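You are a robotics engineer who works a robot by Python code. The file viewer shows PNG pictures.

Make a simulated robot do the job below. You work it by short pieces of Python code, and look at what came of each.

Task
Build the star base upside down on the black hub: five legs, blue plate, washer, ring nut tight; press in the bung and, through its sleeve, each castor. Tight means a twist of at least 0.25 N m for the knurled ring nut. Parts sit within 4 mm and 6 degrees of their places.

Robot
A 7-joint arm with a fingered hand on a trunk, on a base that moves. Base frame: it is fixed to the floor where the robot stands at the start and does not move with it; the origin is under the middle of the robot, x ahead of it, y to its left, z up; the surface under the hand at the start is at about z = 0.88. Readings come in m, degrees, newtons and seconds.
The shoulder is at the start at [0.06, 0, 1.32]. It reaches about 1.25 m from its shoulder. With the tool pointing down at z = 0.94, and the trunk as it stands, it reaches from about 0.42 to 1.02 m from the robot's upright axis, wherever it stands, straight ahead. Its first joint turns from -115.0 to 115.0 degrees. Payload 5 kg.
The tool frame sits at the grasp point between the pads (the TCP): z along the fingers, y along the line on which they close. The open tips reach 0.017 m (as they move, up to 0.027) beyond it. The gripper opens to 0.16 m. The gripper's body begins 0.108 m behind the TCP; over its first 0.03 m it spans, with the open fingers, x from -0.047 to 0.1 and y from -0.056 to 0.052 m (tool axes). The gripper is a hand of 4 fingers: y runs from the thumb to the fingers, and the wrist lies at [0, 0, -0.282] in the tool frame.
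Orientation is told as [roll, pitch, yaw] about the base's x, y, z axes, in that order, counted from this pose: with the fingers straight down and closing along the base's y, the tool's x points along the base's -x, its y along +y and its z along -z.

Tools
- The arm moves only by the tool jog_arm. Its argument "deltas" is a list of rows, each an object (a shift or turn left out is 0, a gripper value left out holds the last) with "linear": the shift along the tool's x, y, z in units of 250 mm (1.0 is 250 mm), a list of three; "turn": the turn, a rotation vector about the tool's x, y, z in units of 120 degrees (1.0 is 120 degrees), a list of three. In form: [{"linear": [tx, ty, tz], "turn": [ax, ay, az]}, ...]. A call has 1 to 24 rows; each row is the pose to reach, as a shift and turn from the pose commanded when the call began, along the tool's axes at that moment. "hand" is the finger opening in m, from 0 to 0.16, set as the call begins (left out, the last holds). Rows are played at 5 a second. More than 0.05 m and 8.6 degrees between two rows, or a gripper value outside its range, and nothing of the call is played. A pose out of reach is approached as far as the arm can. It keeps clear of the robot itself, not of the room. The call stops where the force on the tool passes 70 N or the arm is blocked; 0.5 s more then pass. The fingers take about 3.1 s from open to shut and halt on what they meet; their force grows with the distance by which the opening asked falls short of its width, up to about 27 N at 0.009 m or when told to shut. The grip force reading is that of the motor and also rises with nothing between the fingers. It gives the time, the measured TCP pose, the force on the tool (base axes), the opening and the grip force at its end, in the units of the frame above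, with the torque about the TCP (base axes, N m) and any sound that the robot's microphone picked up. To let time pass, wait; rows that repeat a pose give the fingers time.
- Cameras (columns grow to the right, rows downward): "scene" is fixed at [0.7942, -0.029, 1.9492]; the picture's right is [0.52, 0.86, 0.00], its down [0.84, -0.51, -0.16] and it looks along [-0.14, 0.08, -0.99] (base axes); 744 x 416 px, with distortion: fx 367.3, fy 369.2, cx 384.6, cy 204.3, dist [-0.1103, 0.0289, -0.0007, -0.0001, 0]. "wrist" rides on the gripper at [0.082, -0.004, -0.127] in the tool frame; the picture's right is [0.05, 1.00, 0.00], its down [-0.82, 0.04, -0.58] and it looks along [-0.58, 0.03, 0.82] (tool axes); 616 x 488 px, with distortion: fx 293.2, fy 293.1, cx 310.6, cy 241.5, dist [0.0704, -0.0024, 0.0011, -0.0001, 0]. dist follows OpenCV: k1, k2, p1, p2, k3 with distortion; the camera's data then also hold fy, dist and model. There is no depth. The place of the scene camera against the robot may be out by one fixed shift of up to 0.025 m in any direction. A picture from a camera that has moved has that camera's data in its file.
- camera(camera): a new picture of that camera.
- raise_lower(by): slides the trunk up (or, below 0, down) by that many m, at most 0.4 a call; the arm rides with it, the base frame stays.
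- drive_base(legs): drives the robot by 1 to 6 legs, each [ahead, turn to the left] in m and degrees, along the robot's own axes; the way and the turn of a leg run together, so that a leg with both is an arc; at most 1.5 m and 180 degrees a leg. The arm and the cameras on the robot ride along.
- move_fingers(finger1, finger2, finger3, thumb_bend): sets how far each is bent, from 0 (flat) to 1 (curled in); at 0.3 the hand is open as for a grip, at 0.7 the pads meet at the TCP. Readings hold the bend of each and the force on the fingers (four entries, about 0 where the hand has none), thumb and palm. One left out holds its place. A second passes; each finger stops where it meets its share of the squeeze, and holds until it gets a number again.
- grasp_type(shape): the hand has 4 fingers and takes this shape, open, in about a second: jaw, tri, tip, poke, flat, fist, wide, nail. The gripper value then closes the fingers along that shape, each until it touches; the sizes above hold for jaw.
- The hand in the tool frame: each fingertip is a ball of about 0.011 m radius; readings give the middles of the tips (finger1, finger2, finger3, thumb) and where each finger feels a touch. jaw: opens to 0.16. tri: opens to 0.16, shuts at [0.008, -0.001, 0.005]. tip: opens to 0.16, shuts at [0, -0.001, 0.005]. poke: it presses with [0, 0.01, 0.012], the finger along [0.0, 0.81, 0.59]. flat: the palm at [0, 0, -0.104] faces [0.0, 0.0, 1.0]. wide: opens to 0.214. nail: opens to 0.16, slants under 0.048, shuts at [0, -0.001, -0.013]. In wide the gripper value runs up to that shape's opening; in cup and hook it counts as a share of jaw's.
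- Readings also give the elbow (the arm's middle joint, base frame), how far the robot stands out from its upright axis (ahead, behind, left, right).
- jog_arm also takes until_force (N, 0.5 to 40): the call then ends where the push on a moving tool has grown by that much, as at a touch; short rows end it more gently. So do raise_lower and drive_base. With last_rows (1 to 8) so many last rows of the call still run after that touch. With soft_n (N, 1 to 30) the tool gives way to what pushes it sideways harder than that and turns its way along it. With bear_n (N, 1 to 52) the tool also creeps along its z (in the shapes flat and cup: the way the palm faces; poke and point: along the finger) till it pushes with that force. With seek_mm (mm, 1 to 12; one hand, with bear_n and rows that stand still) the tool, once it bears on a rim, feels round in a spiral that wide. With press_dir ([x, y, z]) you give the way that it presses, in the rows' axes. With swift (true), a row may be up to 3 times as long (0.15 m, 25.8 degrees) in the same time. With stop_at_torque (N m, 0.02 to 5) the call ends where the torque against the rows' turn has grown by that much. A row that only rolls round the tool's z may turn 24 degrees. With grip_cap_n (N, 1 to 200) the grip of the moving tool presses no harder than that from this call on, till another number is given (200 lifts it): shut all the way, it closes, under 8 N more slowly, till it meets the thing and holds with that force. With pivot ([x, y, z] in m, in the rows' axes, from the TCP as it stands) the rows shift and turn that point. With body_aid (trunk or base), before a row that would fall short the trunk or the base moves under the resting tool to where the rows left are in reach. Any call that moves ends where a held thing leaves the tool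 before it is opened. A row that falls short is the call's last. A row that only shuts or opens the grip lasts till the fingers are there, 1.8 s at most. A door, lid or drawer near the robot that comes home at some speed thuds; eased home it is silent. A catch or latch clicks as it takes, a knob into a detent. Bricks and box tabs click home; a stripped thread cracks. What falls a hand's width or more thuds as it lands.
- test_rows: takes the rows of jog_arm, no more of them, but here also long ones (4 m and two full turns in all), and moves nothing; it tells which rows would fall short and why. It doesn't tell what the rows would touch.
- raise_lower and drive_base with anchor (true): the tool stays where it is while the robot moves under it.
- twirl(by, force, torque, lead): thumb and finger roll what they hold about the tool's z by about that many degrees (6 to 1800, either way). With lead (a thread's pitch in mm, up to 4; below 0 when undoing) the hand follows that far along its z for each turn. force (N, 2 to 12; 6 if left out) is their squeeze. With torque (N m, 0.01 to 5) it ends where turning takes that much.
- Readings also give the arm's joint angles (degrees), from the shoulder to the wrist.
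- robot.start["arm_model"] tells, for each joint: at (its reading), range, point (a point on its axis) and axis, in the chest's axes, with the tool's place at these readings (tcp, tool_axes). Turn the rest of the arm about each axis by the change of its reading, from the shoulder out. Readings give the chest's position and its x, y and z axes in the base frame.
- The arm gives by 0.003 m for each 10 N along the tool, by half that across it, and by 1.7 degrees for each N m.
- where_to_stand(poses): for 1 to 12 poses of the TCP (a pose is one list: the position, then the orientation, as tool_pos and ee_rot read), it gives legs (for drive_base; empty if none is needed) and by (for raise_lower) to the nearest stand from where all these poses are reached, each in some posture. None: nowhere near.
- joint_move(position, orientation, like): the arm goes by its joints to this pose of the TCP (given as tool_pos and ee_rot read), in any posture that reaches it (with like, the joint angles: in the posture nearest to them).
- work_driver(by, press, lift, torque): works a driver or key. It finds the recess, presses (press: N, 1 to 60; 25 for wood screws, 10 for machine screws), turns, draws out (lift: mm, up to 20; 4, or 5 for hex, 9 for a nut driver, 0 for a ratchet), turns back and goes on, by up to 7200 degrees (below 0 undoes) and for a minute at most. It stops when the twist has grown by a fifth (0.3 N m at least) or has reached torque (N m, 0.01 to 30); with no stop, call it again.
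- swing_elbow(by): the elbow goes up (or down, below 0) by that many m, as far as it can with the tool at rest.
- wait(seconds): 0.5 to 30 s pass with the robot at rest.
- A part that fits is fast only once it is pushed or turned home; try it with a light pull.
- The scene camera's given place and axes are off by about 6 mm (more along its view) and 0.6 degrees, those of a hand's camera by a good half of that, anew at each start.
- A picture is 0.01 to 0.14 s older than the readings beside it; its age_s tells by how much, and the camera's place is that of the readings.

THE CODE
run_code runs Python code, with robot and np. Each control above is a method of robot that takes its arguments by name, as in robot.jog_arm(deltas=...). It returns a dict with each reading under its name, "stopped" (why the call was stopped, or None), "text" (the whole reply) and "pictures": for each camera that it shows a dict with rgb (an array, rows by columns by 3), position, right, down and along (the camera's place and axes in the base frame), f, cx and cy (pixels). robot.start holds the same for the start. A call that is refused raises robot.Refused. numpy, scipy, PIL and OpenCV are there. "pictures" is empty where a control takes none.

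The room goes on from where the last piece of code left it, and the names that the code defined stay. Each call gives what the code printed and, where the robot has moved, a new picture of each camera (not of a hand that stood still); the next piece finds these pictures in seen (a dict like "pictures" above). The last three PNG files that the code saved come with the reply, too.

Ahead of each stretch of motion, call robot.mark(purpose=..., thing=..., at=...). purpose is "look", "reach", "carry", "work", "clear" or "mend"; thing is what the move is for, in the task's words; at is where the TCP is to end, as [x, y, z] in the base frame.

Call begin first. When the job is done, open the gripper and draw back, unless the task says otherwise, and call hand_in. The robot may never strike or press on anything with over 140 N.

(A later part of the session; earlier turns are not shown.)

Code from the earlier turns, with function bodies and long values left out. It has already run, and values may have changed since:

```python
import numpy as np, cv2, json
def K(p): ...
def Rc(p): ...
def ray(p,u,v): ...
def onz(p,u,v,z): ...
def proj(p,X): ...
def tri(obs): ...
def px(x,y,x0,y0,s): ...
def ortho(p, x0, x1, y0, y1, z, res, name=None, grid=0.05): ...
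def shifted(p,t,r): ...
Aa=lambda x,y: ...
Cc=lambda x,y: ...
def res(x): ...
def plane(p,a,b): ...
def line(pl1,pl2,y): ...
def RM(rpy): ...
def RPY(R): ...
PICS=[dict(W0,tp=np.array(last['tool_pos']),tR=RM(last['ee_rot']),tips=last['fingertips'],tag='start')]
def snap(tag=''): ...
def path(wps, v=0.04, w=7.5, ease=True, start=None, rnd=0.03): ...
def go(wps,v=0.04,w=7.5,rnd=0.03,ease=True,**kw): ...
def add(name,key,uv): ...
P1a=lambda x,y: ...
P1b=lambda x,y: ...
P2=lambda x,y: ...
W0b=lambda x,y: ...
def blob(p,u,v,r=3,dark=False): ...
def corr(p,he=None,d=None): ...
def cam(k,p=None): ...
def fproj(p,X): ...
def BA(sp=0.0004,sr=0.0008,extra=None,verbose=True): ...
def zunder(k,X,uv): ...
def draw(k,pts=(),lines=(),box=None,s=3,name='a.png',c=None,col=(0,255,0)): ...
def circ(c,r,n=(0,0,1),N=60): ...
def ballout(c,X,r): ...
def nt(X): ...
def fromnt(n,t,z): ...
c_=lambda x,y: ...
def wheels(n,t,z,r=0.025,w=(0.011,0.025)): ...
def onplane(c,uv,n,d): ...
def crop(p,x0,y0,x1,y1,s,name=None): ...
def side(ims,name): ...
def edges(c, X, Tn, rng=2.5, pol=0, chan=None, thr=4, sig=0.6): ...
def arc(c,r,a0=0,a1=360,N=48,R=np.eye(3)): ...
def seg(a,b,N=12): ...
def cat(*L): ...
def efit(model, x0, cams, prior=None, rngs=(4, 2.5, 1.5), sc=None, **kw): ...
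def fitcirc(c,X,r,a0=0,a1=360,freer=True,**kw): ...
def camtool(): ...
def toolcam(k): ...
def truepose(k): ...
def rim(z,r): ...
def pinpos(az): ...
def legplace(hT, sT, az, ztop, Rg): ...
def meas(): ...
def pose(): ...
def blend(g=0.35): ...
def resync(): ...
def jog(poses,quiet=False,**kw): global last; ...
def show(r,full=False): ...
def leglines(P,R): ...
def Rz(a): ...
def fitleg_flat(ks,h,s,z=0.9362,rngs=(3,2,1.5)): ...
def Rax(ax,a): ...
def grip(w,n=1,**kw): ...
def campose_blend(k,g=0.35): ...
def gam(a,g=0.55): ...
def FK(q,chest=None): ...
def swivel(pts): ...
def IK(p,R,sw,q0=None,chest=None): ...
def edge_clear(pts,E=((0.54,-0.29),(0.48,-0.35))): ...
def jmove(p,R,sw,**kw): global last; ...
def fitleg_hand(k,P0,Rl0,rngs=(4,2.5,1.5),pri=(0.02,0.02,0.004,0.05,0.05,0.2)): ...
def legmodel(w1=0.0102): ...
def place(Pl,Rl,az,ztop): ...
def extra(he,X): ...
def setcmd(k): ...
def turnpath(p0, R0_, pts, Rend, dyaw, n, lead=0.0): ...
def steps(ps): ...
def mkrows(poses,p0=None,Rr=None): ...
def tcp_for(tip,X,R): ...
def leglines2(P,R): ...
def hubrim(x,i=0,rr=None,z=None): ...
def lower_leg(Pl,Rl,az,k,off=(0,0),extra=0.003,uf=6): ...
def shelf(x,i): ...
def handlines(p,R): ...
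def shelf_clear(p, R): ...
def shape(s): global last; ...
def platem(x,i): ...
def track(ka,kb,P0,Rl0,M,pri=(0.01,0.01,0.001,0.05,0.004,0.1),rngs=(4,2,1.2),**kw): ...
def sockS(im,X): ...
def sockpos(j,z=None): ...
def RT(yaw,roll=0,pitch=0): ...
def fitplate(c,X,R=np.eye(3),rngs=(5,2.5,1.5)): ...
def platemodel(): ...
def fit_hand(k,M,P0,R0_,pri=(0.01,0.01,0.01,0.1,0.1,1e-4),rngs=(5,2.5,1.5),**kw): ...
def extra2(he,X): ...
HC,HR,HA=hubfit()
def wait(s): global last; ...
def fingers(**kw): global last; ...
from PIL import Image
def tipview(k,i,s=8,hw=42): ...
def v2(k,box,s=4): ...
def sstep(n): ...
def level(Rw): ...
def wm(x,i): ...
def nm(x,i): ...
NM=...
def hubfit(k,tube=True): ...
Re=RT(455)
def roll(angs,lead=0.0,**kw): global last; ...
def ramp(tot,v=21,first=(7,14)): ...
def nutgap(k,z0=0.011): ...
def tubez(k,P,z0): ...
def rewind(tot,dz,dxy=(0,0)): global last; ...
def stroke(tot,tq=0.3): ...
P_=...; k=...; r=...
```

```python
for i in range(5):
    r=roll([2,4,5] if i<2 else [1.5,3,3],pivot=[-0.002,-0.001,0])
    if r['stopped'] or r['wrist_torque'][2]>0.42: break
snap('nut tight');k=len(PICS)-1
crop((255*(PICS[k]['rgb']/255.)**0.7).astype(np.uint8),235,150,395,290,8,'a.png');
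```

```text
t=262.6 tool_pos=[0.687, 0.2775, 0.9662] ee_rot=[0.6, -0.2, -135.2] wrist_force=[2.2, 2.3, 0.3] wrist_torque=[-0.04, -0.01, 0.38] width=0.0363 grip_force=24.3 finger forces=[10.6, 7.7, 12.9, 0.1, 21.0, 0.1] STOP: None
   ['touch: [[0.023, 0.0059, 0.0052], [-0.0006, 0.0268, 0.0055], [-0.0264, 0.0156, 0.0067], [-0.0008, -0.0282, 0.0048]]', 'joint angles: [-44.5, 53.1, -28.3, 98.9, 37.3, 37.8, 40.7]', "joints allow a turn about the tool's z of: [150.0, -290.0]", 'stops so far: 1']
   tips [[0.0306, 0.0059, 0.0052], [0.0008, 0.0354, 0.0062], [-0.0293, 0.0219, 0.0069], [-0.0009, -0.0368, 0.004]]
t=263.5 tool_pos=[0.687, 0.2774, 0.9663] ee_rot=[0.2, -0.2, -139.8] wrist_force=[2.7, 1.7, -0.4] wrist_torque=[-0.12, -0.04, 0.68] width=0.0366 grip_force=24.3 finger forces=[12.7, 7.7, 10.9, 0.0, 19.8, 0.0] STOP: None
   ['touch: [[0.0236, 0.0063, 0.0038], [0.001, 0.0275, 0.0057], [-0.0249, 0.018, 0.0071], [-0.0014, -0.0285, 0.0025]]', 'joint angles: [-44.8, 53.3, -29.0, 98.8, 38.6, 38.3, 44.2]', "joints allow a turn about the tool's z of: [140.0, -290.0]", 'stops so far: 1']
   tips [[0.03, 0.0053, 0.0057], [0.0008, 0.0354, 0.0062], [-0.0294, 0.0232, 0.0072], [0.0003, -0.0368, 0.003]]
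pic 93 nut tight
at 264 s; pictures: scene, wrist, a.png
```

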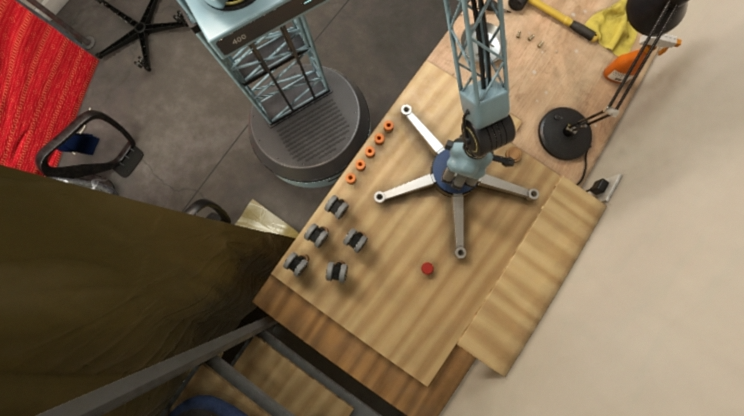

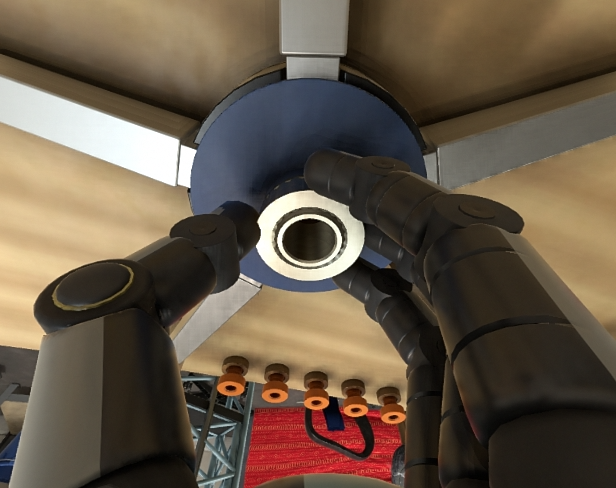

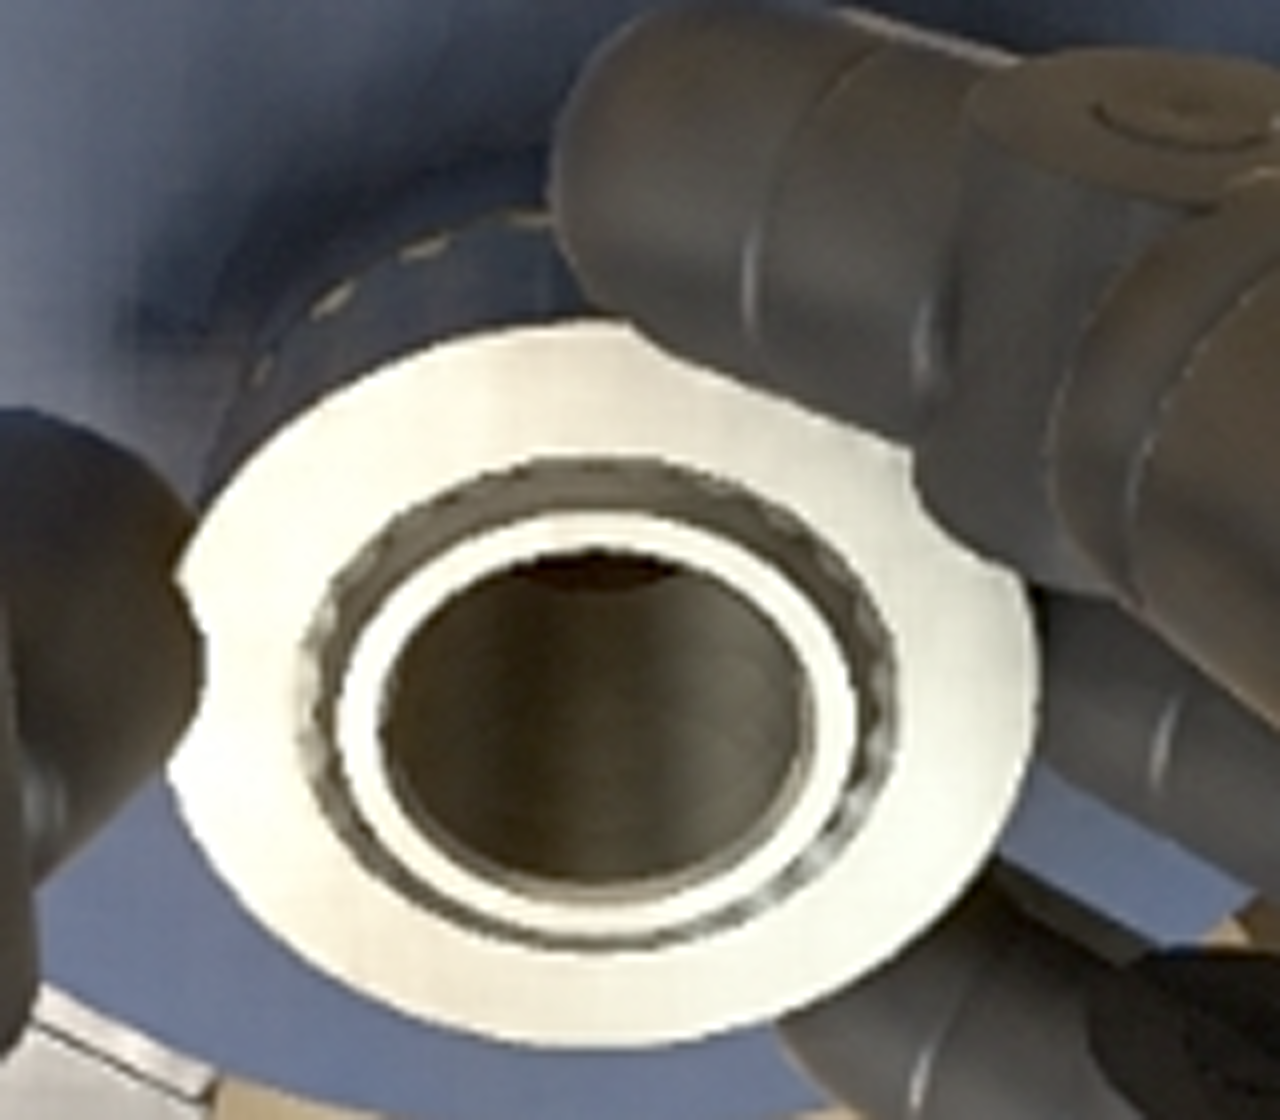

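```python
def sheet(X,ks,half=0.035,S=380,ncol=5,g=0.7,lines=None,name='a.png'):
    ims=[]
    for i in ks:
        c=cam(i) if isinstance(i,int) else i;v=X-c['position'];u=fproj(c,X[None])[0].round().astype(int);h=int(half*c['f']/(v@c['along']))
        cc=dict(c,rgb=np.pad((255*(c['rgb']/255.)**g).astype(np.uint8),((200,200),(200,200),(0,0))))
        a=cc['rgb'][200+u[1]-h:200+u[1]+h,200+u[0]-h:200+u[0]+h];s=S/(2*h);a=cv2.resize(np.ascontiguousarray(a),(S,S),interpolation=cv2.INTER_CUBIC)
        for L in (lines(i) if callable(lines) else lines or []): cv2.polylines(a,[np.round(((fproj(c,L)-(u-h)+.5)*s-.5)*16).astype(np.int32)],False,(0,255,0),1,cv2.LINE_AA,4)
        cv2.putText(a,str(i) if isinstance(i,int) else 'S',(5,25),0,0.8,(0,255,0),2);ims.append(a)
    while len(ims)%ncol: ims.append(ims[0]*0)
    Image.fromarray(np.vstack([np.hstack(ims[i:i+ncol]) for i in range(0,len(ims),ncol)])).save(name)
def vis(X,k0=0,m=15):
    L=[]
    for i in range(k0,len(PICS)):
        c=cam(i);v=X-c['position']
        if v@c['along']>0.04:
            u=fproj(c,X[None])[0]
            if m<u[0]<616-m and m<u[1]<488-m: L.append((i,tuple(int(a) for a in u.round()),round(float(np.linalg.norm(v)),2),round(np.degrees(np.arcsin(-v[2]/np.linalg.norm(v))))))
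    return L
BGp=np.array([0.8715,0.0592,0.915]);print(vis(BGp,40))
sheet(BGp-[0,0,0.01],[55,63,65,67,76,77,78,79,80,81],lines=[arc(BGp,0.0165)[0],arc(np.r_[BGp[:2],0.8925],0.0125)[0]])
```

```text
[(42, (61, 226), 0.24, 43), (45, (21, 271), 0.22, 34), (46, (22, 271), 0.22, 34), (47, (55, 243), 0.24, 39), (49, (33, 255), 0.23, 37), (50, (34, 255), 0.23, 37), (67, (553, 58), 0.21, 58), (72, (552, 437), 0.51, 19), (74, (564, 458), 0.51, 17), (75, (564, 458), 0.51, 17), (76, (392, 405), 0.41, 29), (77, (395, 430), 0.4, 25), (78, (396, 430), 0.4, 25), (79, (236, 413), 0.41, 24), (80, (226, 466), 0.39, 18), (81, (227, 467), 0.39, 18)]
at 264 s; pictures: a.png
```

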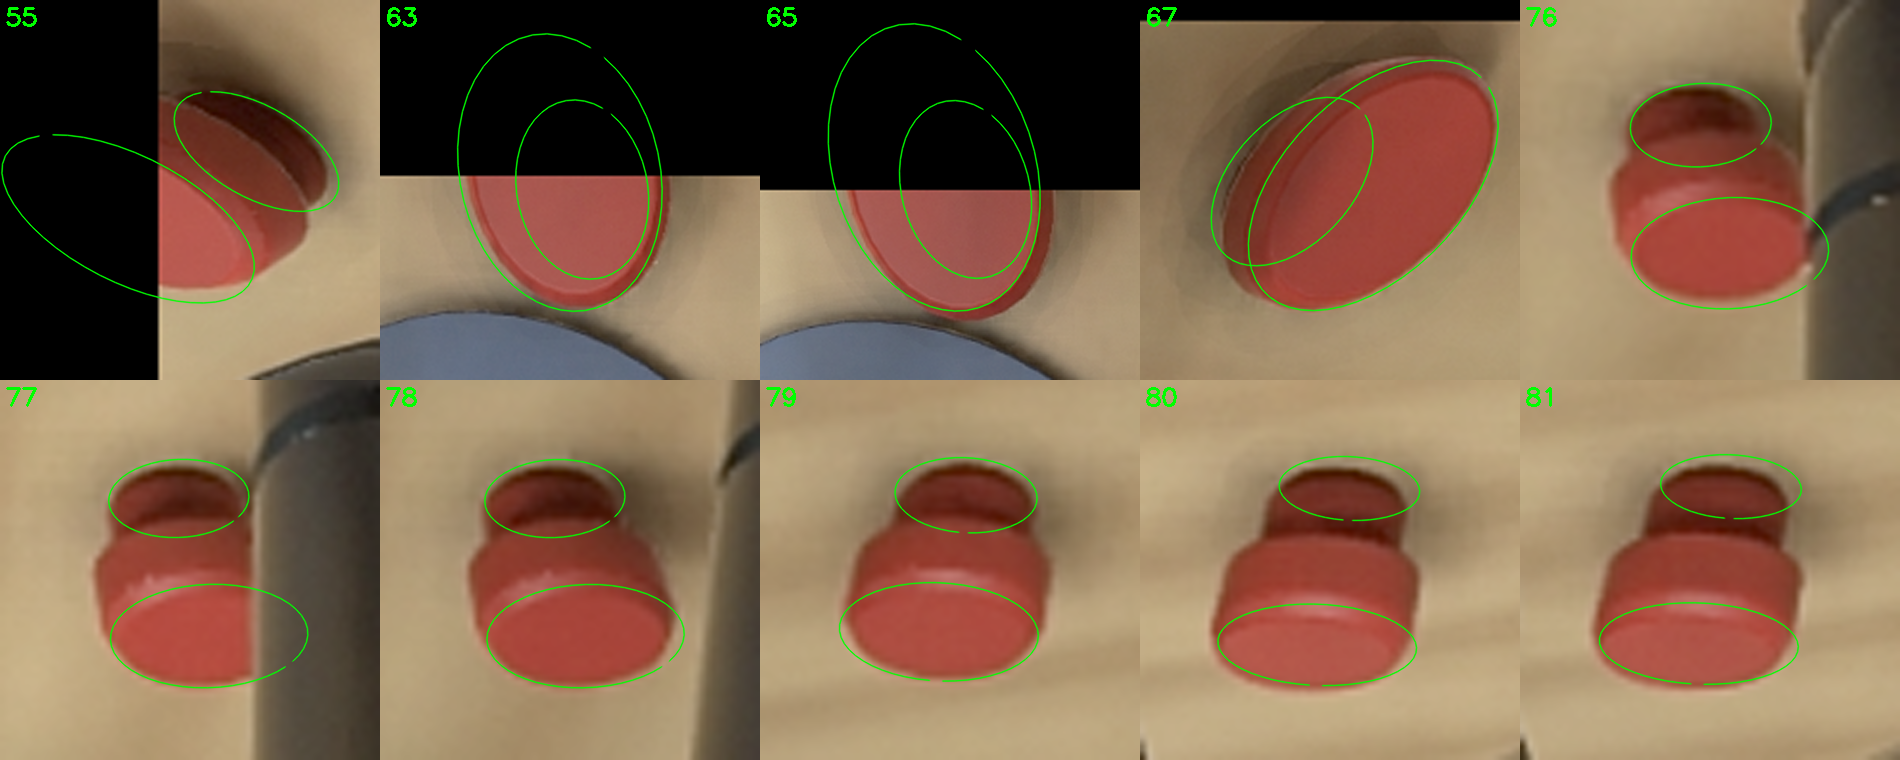

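```python
BGp=np.array([0.8715,0.0592,0.9145])
resync();p,R=pose();Rb=RT(155)
ps=[(p,R)]+path([(p+[0,0,0.035],R),(np.array([0.845,0.09,0.99]),RT(160)),(np.r_[BGp[:2],0.958],Rb)],v=0.035,w=7.5,rnd=0.025);print(len(ps),steps(ps))
for q,Rn in ps: print(q.round(3),np.round(shelf_clear(q,Rn),3) if np.isscalar(shelf_clear(q,Rn)) else shelf_clear(q,Rn))
print(shelf_clear(np.r_[BGp[:2],0.917],Rb))
```

```text
13 (np.float64(0.0304817611818401), np.float64(7.478379034567051))
[0.687 0.277 0.966] 0.111
[0.687 0.277 0.982] 0.111
[0.693 0.271 1.   ] 0.108
[0.712 0.248 1.   ] 0.099
[0.732 0.224 0.998] 0.091
[0.751 0.201 0.997] 0.081
[0.771 0.178 0.995] 0.072
[0.79  0.155 0.994] 0.065
[0.81  0.132 0.993] 0.06
[0.829 0.109 0.991] 0.057
[0.848 0.086 0.985] 0.054
[0.864 0.068 0.968] 0.05
[0.871 0.059 0.958] 0.048
0.05387927558959738
at 264 s; pictures: none, as the robot has not moved
```

```python
robot.mark(purpose='reach',thing='bung',at=[0.8715,0.0592,0.916])
r=jog(ps,hand=0.068,grip_cap_n=14)
if not r['stopped']:
    r=shape('tip')
    snap('over bung');k=len(PICS)-1
    c=cam(k);Xb,rb,e,n=fitcirc(c,BGp,0.0155,rngs=(4,2.5,1.5));print(Xb,rb,e,n)
    draw(k,lines=[arc(Xb,rb)[0],arc(Xb-[0,0,0.01],0.0172)[0]],box=(250,130,370,230),s=9)
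```

```text
t=267.6 tool_pos=[0.8672, 0.0544, 0.9583] ee_rot=[0.1, -0.2, 154.1] wrist_force=[0.6, -0.2, -0.7] wrist_torque=[0.01, 0.01, 0.01] width=0.0692 grip_force=0.0 finger forces=[0.1, 0.0, 0.0, 0.0, 0.1, 0.0] STOP: None
   ['joint angles: [-27.4, 68.2, -42.7, 75.1, 49.7, 55.9, 90.9]', "joints allow a turn about the tool's z of: [90.0, -320.0]", 'stops so far: 1']
   err mm [-4.3 -4.8  0.3]
t=268.5 tool_pos=[0.8674, 0.0543, 0.9586] ee_rot=[0.0, -0.1, 154.1] wrist_force=[-0.1, -0.2, 0.4] wrist_torque=[-0.01, -0.03, 0.01] width=0.1599 grip_force=0.0 finger forces=[0.1, 0.1, 0.0, 0.1, 0.1, 0.0] STOP: None
   ['joint angles: [-27.4, 68.2, -42.7, 75.2, 49.7, 55.8, 90.9]', 'stops so far: 1']
   tips [[0.0298, 0.1166, -0.0093], [0.0002, 0.0908, 0.0064], [-0.03, 0.118, -0.0095], [0.0002, -0.09, 0.005]] [0.08, 0.3, 0.07, 0.31]
pic 94 over bung
[0.8715 0.0588 0.9145] 0.014907833486766525 0.26566338351511287 [44]
at 269 s; pictures: scene, wrist, a.png
```

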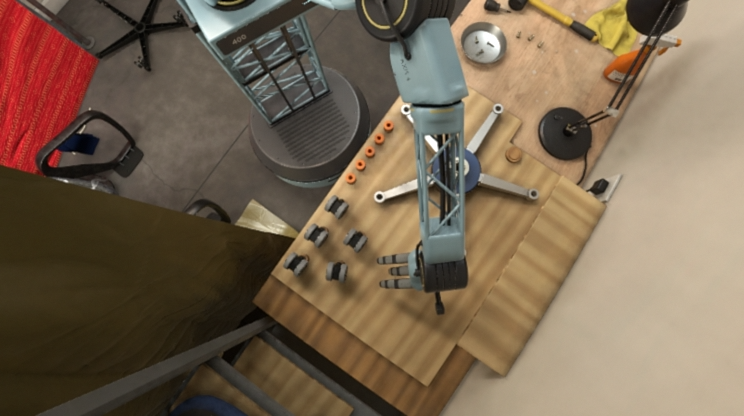

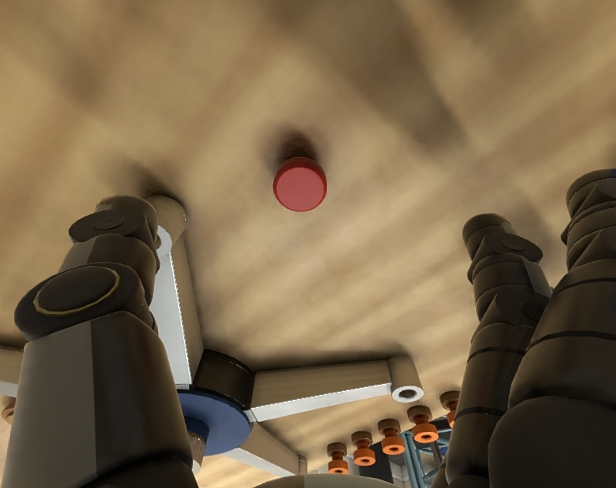

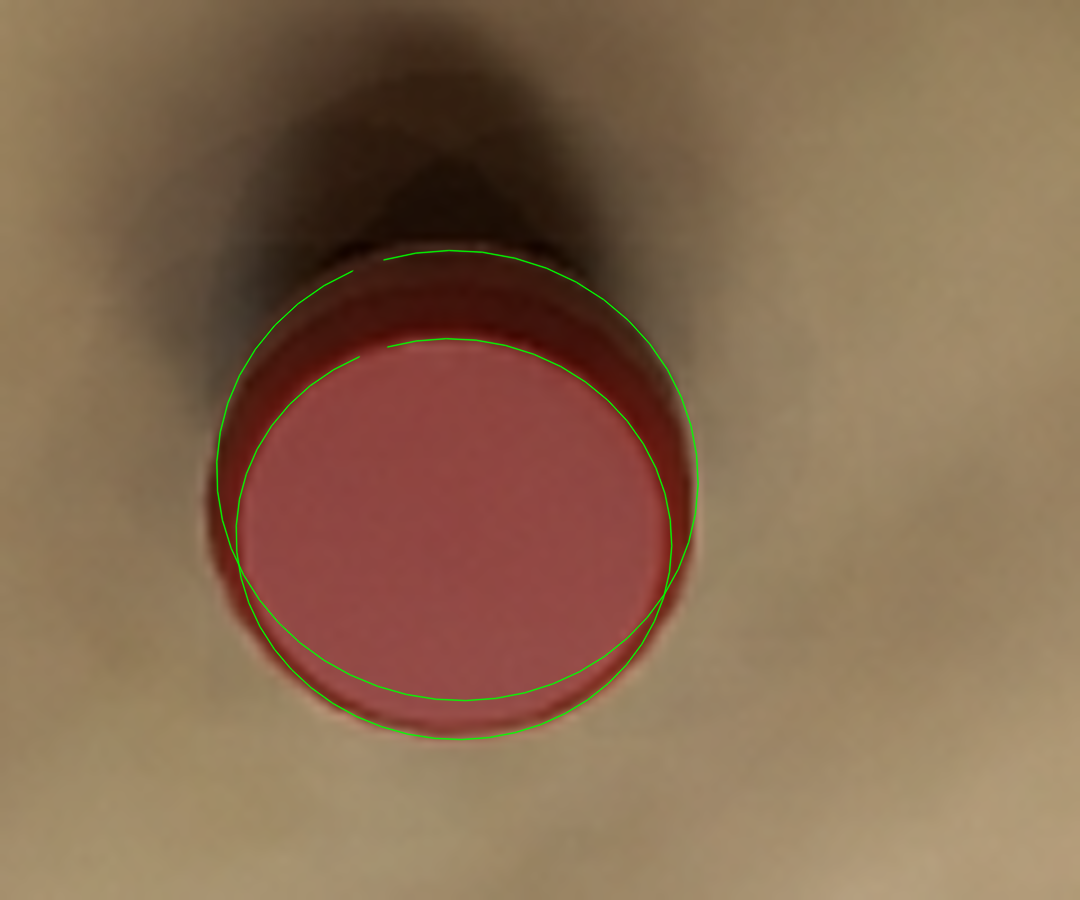

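```python
BM=cat(arc([0,0,0],0.0149),arc([0,0,-0.0017],0.0166,N=48))
setcmd(94);p,R=pose();Rb=RT(154)
pe=np.r_[Xb[:2]+[0.0001,0.0002],0.9165]
ps=[(p+(pe-p)*a,Rb) for a in sstep(10)]
r=jog(ps,hand=0.046);print(r['fingertips'])
if not r['stopped']:
    r=grip(0.0,3)
    snap('bung gripped');k=len(PICS)-1
    c=toolcam(k);x,e,n=efit(lambda x,i:arc([x[0],x[1],x[2]],0.0149),[0,0,0.002],[c],prior=[.1,.1,0.001],rngs=(4,2.5,1.5));print(x,e,n)
    draw(k,lines=[arc(x,0.0149)[0]],box=(240,160,380,280),s=8,c=c)
```

```text
t=271.0 tool_pos=[0.8731, 0.0595, 0.9165] ee_rot=[0.0, -0.1, 154.1] wrist_force=[-0.8, -0.5, 0.4] wrist_torque=[0.0, 0.03, -0.02] width=0.0484 grip_force=0.2 finger forces=[0.1, 0.0, 0.1, 0.0, 0.0, 0.1] STOP: None
   ['joint angles: [-26.8, 72.1, -41.9, 72.7, 51.5, 54.3, 91.1]', "joints allow a turn about the tool's z of: [90.0, -320.0]", 'stops so far: 1']
   err mm [1.5 0.5 0. ]
[[0.0302, 0.1233, -0.0139], [-0.0011, 0.031, 0.0058], [-0.0308, 0.1236, -0.0141], [0.0003, -0.0399, 0.0033]]
t=273.1 tool_pos=[0.8731, 0.0595, 0.9165] ee_rot=[0.0, -0.1, 154.1] wrist_force=[0.2, 0.0, -0.3] wrist_torque=[-0.01, -0.01, 0.0] width=0.0311 grip_force=13.6 finger forces=[0.0, 11.3, 0.0, 0.1, 11.3, 0.1] STOP: None
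   ['mean force: [0.03, -0.04, 0.13]', 'touch: [-, [0.0001, 0.0153, 0.0064], -, [0.0005, -0.0193, 0.0048]]', 'joint angles: [-26.8, 72.0, -41.9, 72.7, 51.5, 54.3, 91.0]', "joints allow a turn about the tool's z of: [90.0, -320.0]", 'stops so far: 1']
   err mm [1.  0.3 0. ]
   tips [[0.0302, 0.1034, 0.0015], [0.0003, 0.022, 0.0056], [-0.0294, 0.1015, 0.0021], [0.0, -0.0292, 0.0041]]
pic 95 bung gripped
[-0.0002 -0.0011  0.0021] 0.13253670147712662 [48]
at 273 s; pictures: scene, wrist, a.png
```

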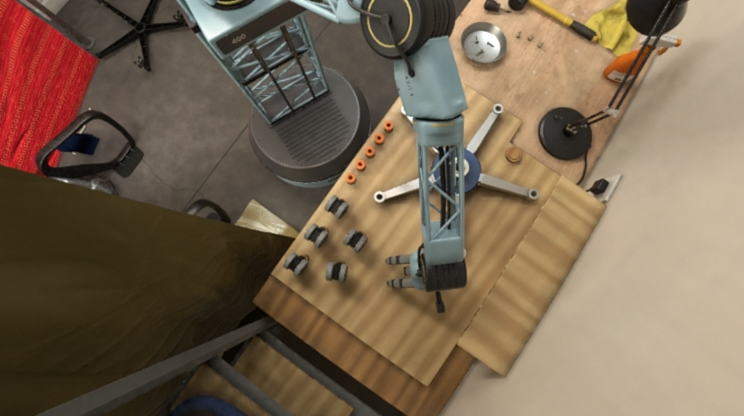

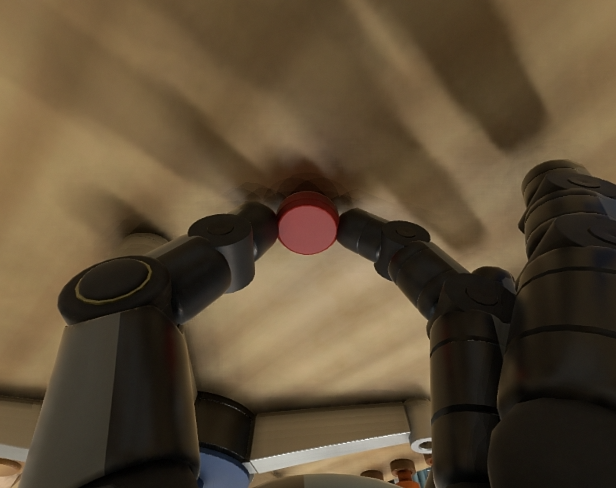

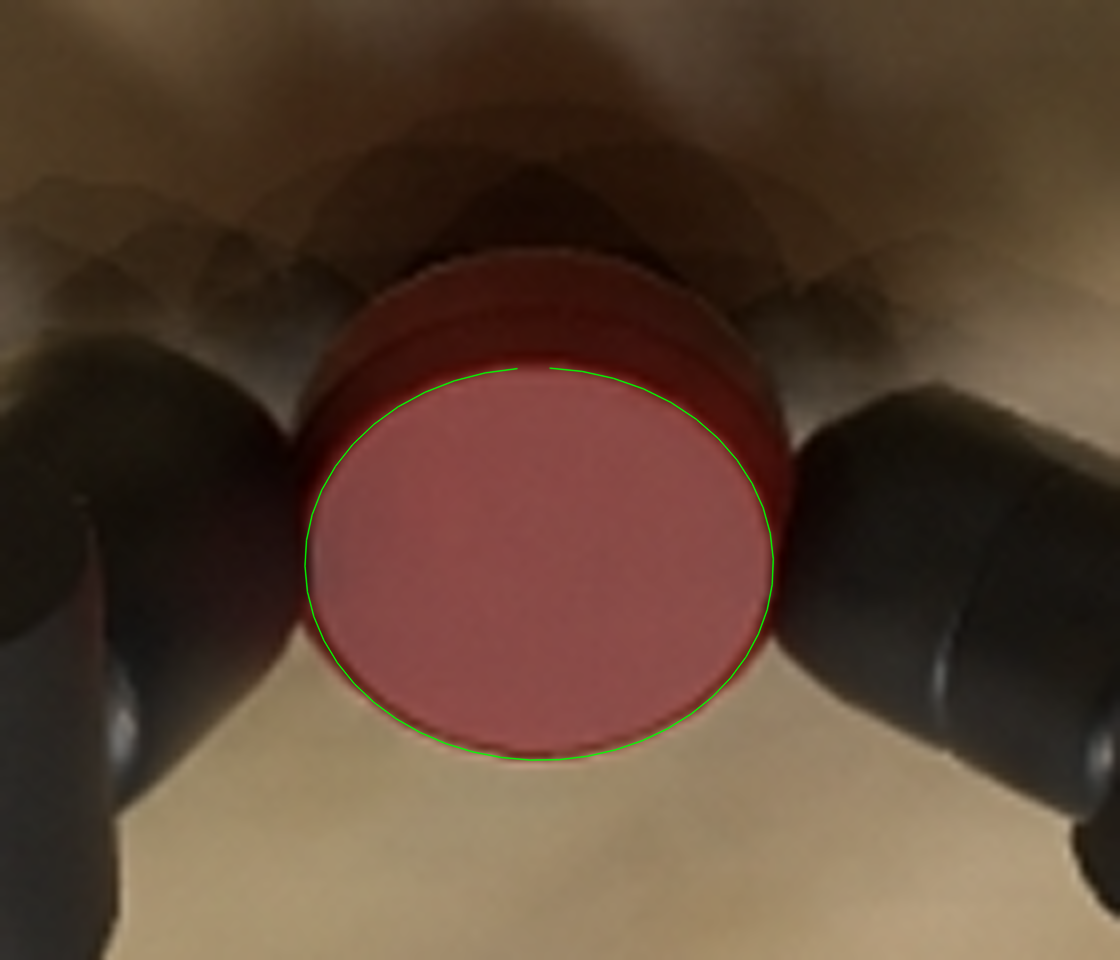

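```python
Pb=np.array(x);setcmd(95);p,R=pose();Re=RT(135)
pe=np.r_[HC[:2],0.9678+0.005+0.022]-Re@Pb
ps=path([(p+[0,0,0.06],R),(pe+[0.025,-0.028,0.012],Re),(pe,Re)],v=0.036,w=7,rnd=0.03);print(len(ps))
for q,_ in ps: print(q.round(3),end='')
robot.mark(purpose='carry',thing='bung',at=[float(a) for a in pe])
r=jog(ps);print(r['fingertips'])
snap('bung over tube');k=len(PICS)-1
c=toolcam(k);x,e,n=efit(lambda x,i:arc([x[0],x[1],x[2]],0.0149),Pb,[c],prior=[.1,.1,0.001],rngs=(4,2.5,1.5));print(x,e,n)
def nutfit(k):
    c=cam(k);x,e,n=efit(lambda x,i:cat(arc([x[0],x[1],0.9658+x[2]],0.0277,N=60),arc([x[0],x[1],0.9365+x[2]],0.0675,N=60)),[HC[0],HC[1],0],[c],prior=[.1,.1,0.002],rngs=(4,2.5,1.5));return x,e,n
h,e,n=nutfit(k);print(h,e,n);p,R=truepose(k);C=np.r_[h[:2],0.9678+h[2]];print('tube in tool',R.T@(C-p))
draw(k,lines=[arc(C,0.0158)[0],arc(C-[0,0,0.002],0.0277)[0],p+arc(x,0.0149)[0]@R.T,p+arc(x+[0,0,0.010],0.017)[0]@R.T],box=(235,130,395,280),s=8)
```

```text
11
[0.872 0.061 0.933][0.872 0.062 0.964][0.857 0.078 0.98 ][0.833 0.106 0.985][0.808 0.133 0.989][0.785 0.16  0.994][0.761 0.187 0.999][0.736 0.214 1.003][0.713 0.241 1.007][0.693 0.263 1.002][0.682 0.275 0.997]t=276.0 tool_pos=[0.683, 0.2724, 0.9969] ee_rot=[-0.5, 0.0, 135.1] wrist_force=[-0.3, 0.1, 0.1] wrist_torque=[0.04, 0.01, 0.02] width=0.0311 grip_force=13.4 finger forces=[0.0, 11.2, 0.1, 0.0, 11.2, 0.0] STOP: None
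   ['touch: [-, [0.0, 0.0148, 0.0062], -, [-0.0001, -0.0185, 0.0049]]', 'joint angles: [-56.8, 57.6, -47.4, 100.8, 56.4, 48.3, 116.7]', "joints allow a turn about the tool's z of: [60.0, -360.0]", 'stops so far: 1']
   err mm [ 0.6 -2.5  0. ]
[[0.0301, 0.094, 0.0056], [0.0003, 0.022, 0.0056], [-0.0307, 0.0943, 0.0055], [0.0, -0.0292, 0.0041]]
pic 96 bung over tube
[-0.0003 -0.0011  0.0022] 0.12524294118855134 [48]
[0.6836 0.275  0.0017] 0.37790425091793833 [78]
tube in tool [-0.0002 -0.0024  0.0275]
at 276 s; pictures: scene, wrist, a.png
```

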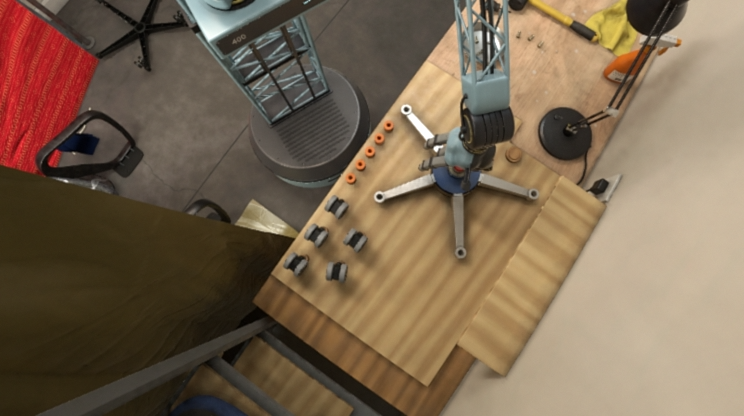

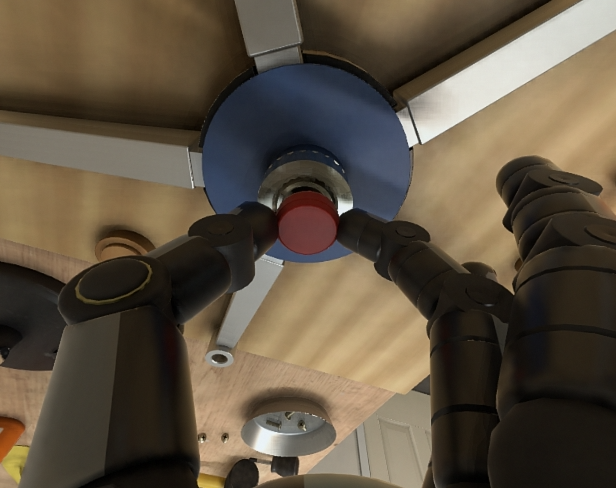

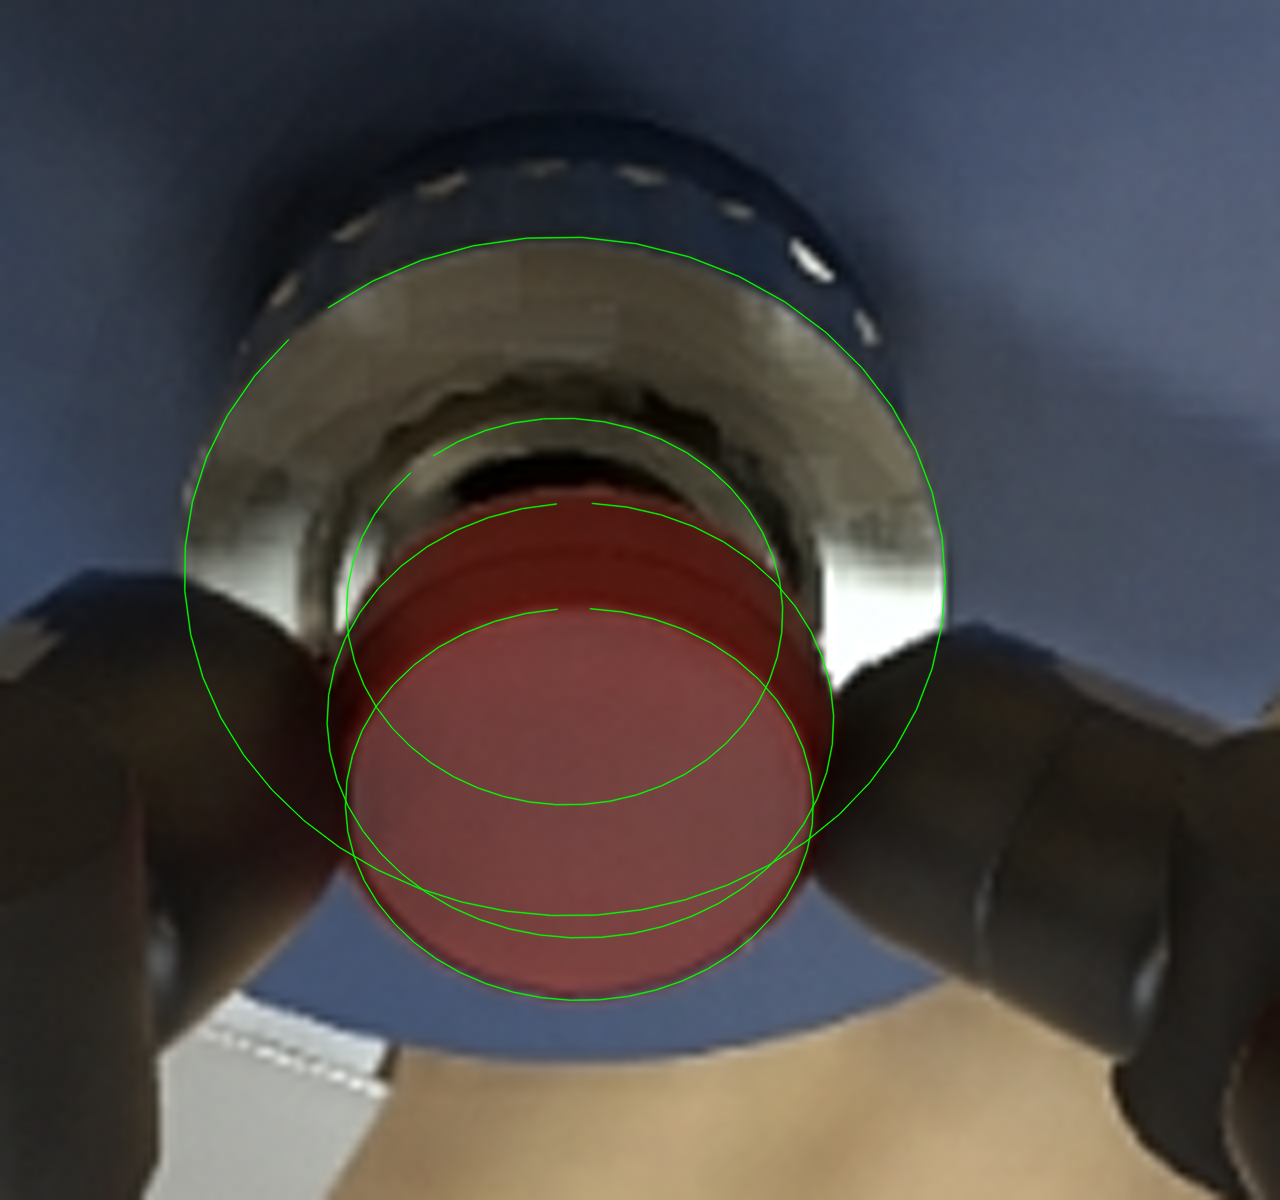

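```python
setcmd(96);p,R=pose();d=R@np.array([0.0001,-0.0013,0]);d[2]=0
zs=[0.0015,0.004,0.006,0.008,0.010,0.012,0.014,0.016]
robot.mark(purpose='carry',thing='bung',at=[float(a) for a in p+d-[0,0,0.012]])
r=jog([(p+d-[0,0,z],Re) for z in zs],until_force=6);print(r['fingertips'])
snap('bung in');k=len(PICS)-1
c=toolcam(k);x,e,n=efit(lambda x,i:arc([x[0],x[1],x[2]],0.0149),Pb,[c],prior=[.1,.1,0.001],rngs=(4,2.5,1.5));print(x,e,n)
h,e,n=nutfit(k);print(h,e,n);p,R=truepose(k);C=np.r_[h[:2],0.9678+h[2]];print('tube in tool',R.T@(C-p))
draw(k,lines=[arc(C-[0,0,0.002],0.0277)[0],p+arc(x,0.0149)[0]@R.T],box=(235,130,395,280),s=8)
```

```text
t=278.4 tool_pos=[0.6838, 0.2746, 0.9834] ee_rot=[0.2, 0.1, 135.2] wrist_force=[-0.3, 0.3, 1.6] wrist_torque=[0.0, 0.04, -0.01] width=0.0297 grip_force=14.2 finger forces=[0.0, 12.9, 0.0, 0.0, 10.9, 0.0] STOP: stopped in row 8: the force on the tool changed by as much as was asked; the commanded pose now lies on the row's line, as far along as the tool got
   ['touch: [-, [0.0004, 0.014, 0.007], -, [-0.0005, -0.0183, 0.0055]]', 'joint angles: [-56.4, 58.8, -46.7, 100.0, 56.5, 48.1, 117.1]', "joints allow a turn about the tool's z of: [60.0, -360.0]", 'stops so far: 1', "stopped in row 8: the force on the tool changed by as much as was asked; the commanded pose now lies on the row's line, as far along as the tool got"]
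   err mm [0.8 0.7 2.4]
[[0.0301, 0.094, 0.0056], [-0.0009, 0.0192, 0.0045], [-0.0307, 0.0943, 0.0055], [-0.0002, -0.0269, 0.0032]]
pic 97 bung in
[-0.0002 -0.0019  0.0017] 0.12888013705433227 [39]
[0.6835 0.2758 0.0017] 0.34968497978892993 [84]
tube in tool [ 0.0002 -0.0014  0.0142]
at 278 s; pictures: scene, wrist, a.png
```

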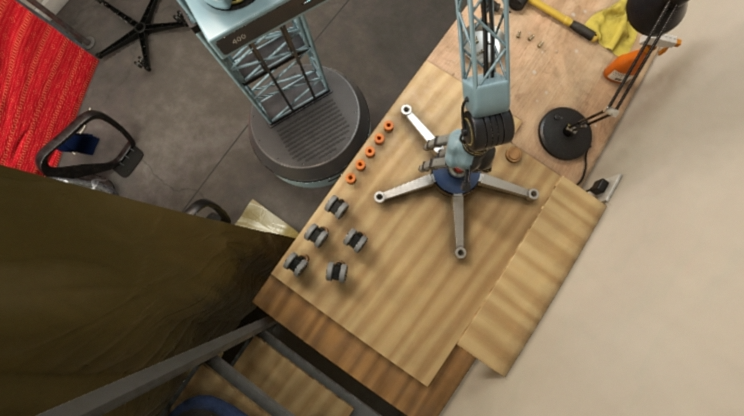

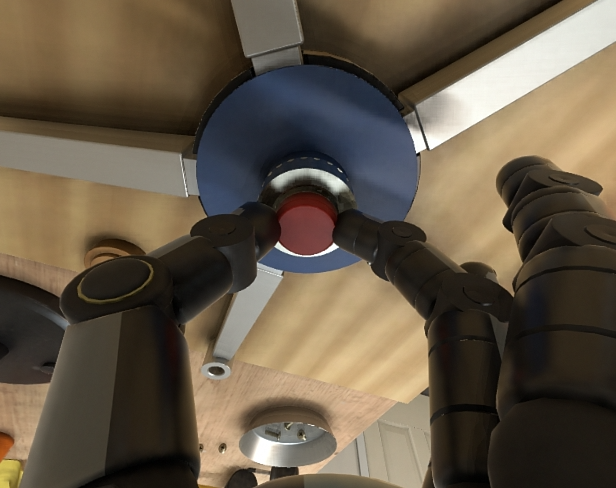

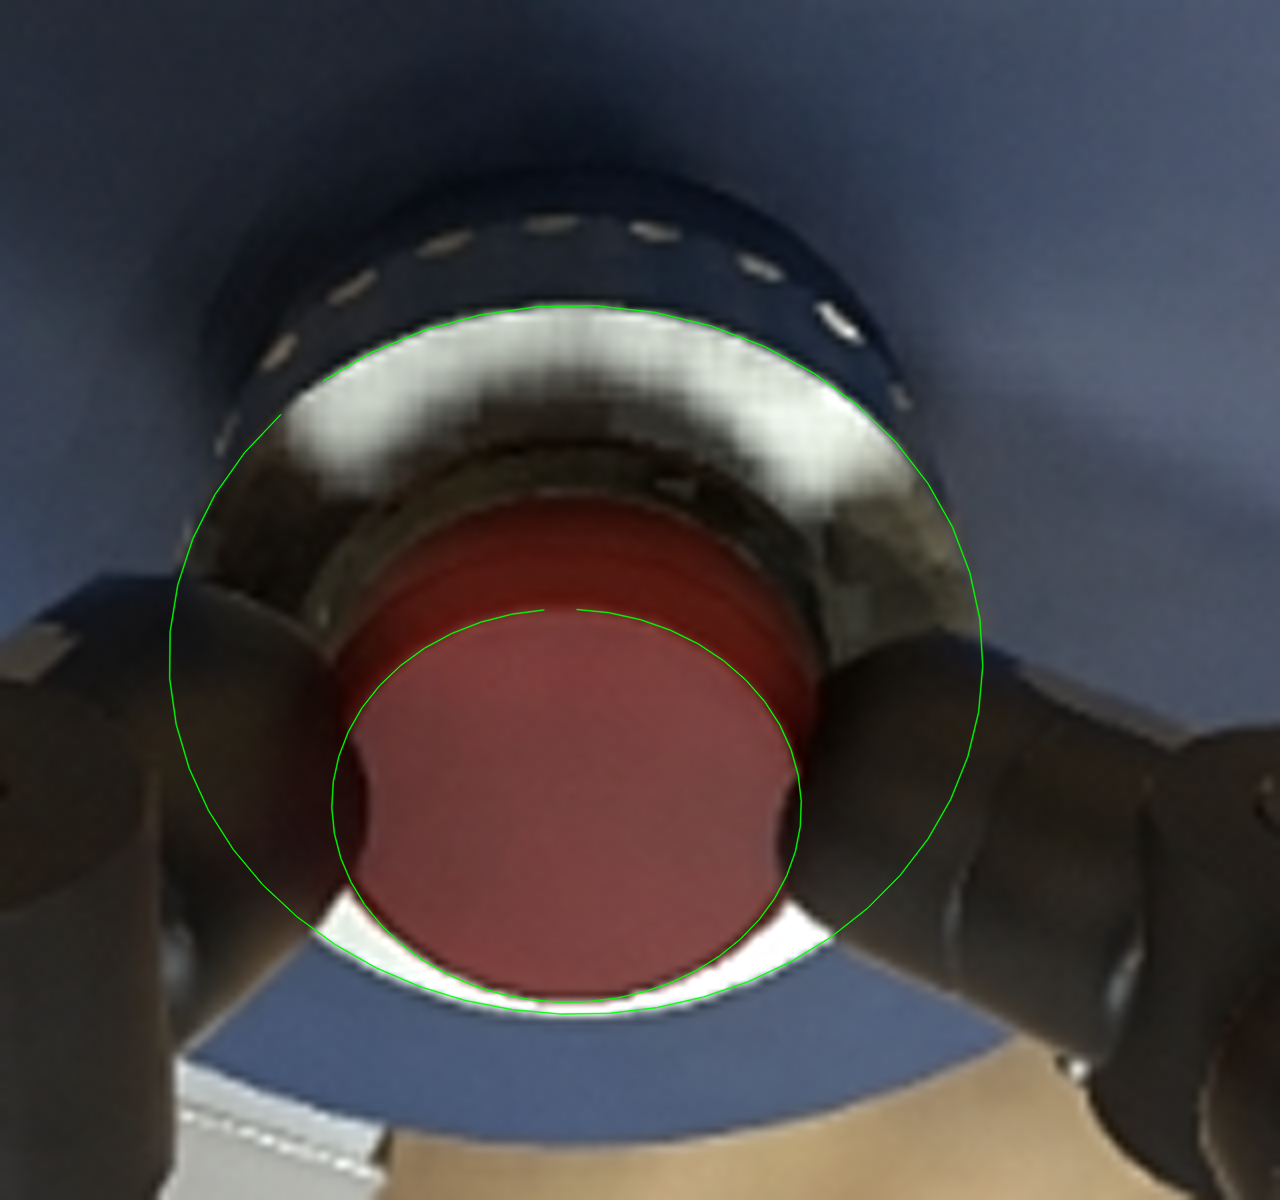

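```python
setcmd(97);p,R=pose()
robot.mark(purpose='work',thing='bung',at=[float(p[0]),float(p[1]),0.997])
r=jog([(p,R)]+[(p+[0,0,z],R) for z in (0.008,0.017,0.0215)],hand=0.042)
if not r['stopped']:
    r=grip(0.0,1,grip_cap_n=12)
    p,R=pose()
    r=jog([(p-[0,0,z],R) for z in np.arange(1,9)*0.003],until_force=28);print(r['fingertips'])
    snap('bung pressed');k=len(PICS)-1
    crop((255*(PICS[k]['rgb']/255.)**0.7).astype(np.uint8),235,130,395,280,8,'a.png');
```

```text
t=280.4 tool_pos=[0.6838, 0.2746, 1.0044] ee_rot=[0.1, 0.1, 135.1] wrist_force=[-0.4, 0.4, 0.1] wrist_torque=[-0.01, -0.02, 0.01] width=0.0423 grip_force=0.0 finger forces=[0.0, 0.0, 0.0, 0.0, 0.0, 0.1] STOP: None
   ['joint angles: [-57.1, 57.1, -47.8, 100.4, 55.0, 49.2, 117.9]', "joints allow a turn about the tool's z of: [60.0, -360.0]", 'stops so far: 1']
   err mm [ 1.5 -0.4 -0.8]
t=282.5 tool_pos=[0.6838, 0.2747, 1.004] ee_rot=[0.1, 0.1, 135.1] wrist_force=[-0.4, 0.0, 0.6] wrist_torque=[0.02, 0.0, 0.02] width=0.0 grip_force=11.8 finger forces=[0.0, 0.0, 0.0, 0.0, 0.0, 0.0] STOP: None
   ['mean force: [-0.05, -0.03, -0.1]', 'joint angles: [-57.1, 57.1, -47.8, 100.4, 55.0, 49.2, 117.9]', "joints allow a turn about the tool's z of: [60.0, -360.0]", 'stops so far: 1']
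   err mm [ 1.  -0.1 -0.9]
   tips [[0.0302, 0.122, -0.0121], [-0.0001, 0.0073, 0.0059], [-0.0297, 0.1207, -0.011], [0.0005, -0.0105, 0.0038]]
t=284.6 tool_pos=[0.6847, 0.2738, 0.9978] ee_rot=[-0.6, 0.2, 135.2] wrist_force=[0.3, 0.5, 6.2] wrist_torque=[0.11, -0.03, 0.02] width=0.0 grip_force=12.4 finger forces=[0.0, 0.0, 0.0, 0.0, 0.0, 0.0] STOP: stopped in row 8: the force on the tool changed by as much as was asked; the commanded pose now lies on the row's line, as far along as the tool got
   ['joint angles: [-56.5, 57.2, -46.8, 100.5, 55.7, 47.9, 117.3]', "joints allow a turn about the tool's z of: [60.0, -360.0]", 'heard: snap', 'stops so far: 1', "stopped in row 8: the force on the tool changed by as much as was asked; the commanded pose now lies on the row's line, as far along as the tool got"]
   err mm [ 1.5 -1.  17.2]
[[0.0306, 0.0946, 0.0056], [0.0001, 0.0075, 0.0067], [-0.0297, 0.0953, 0.0053], [0.0001, -0.0095, 0.0027]]
pic 98 bung pressed
at 285 s; pictures: scene, wrist, a.png
```

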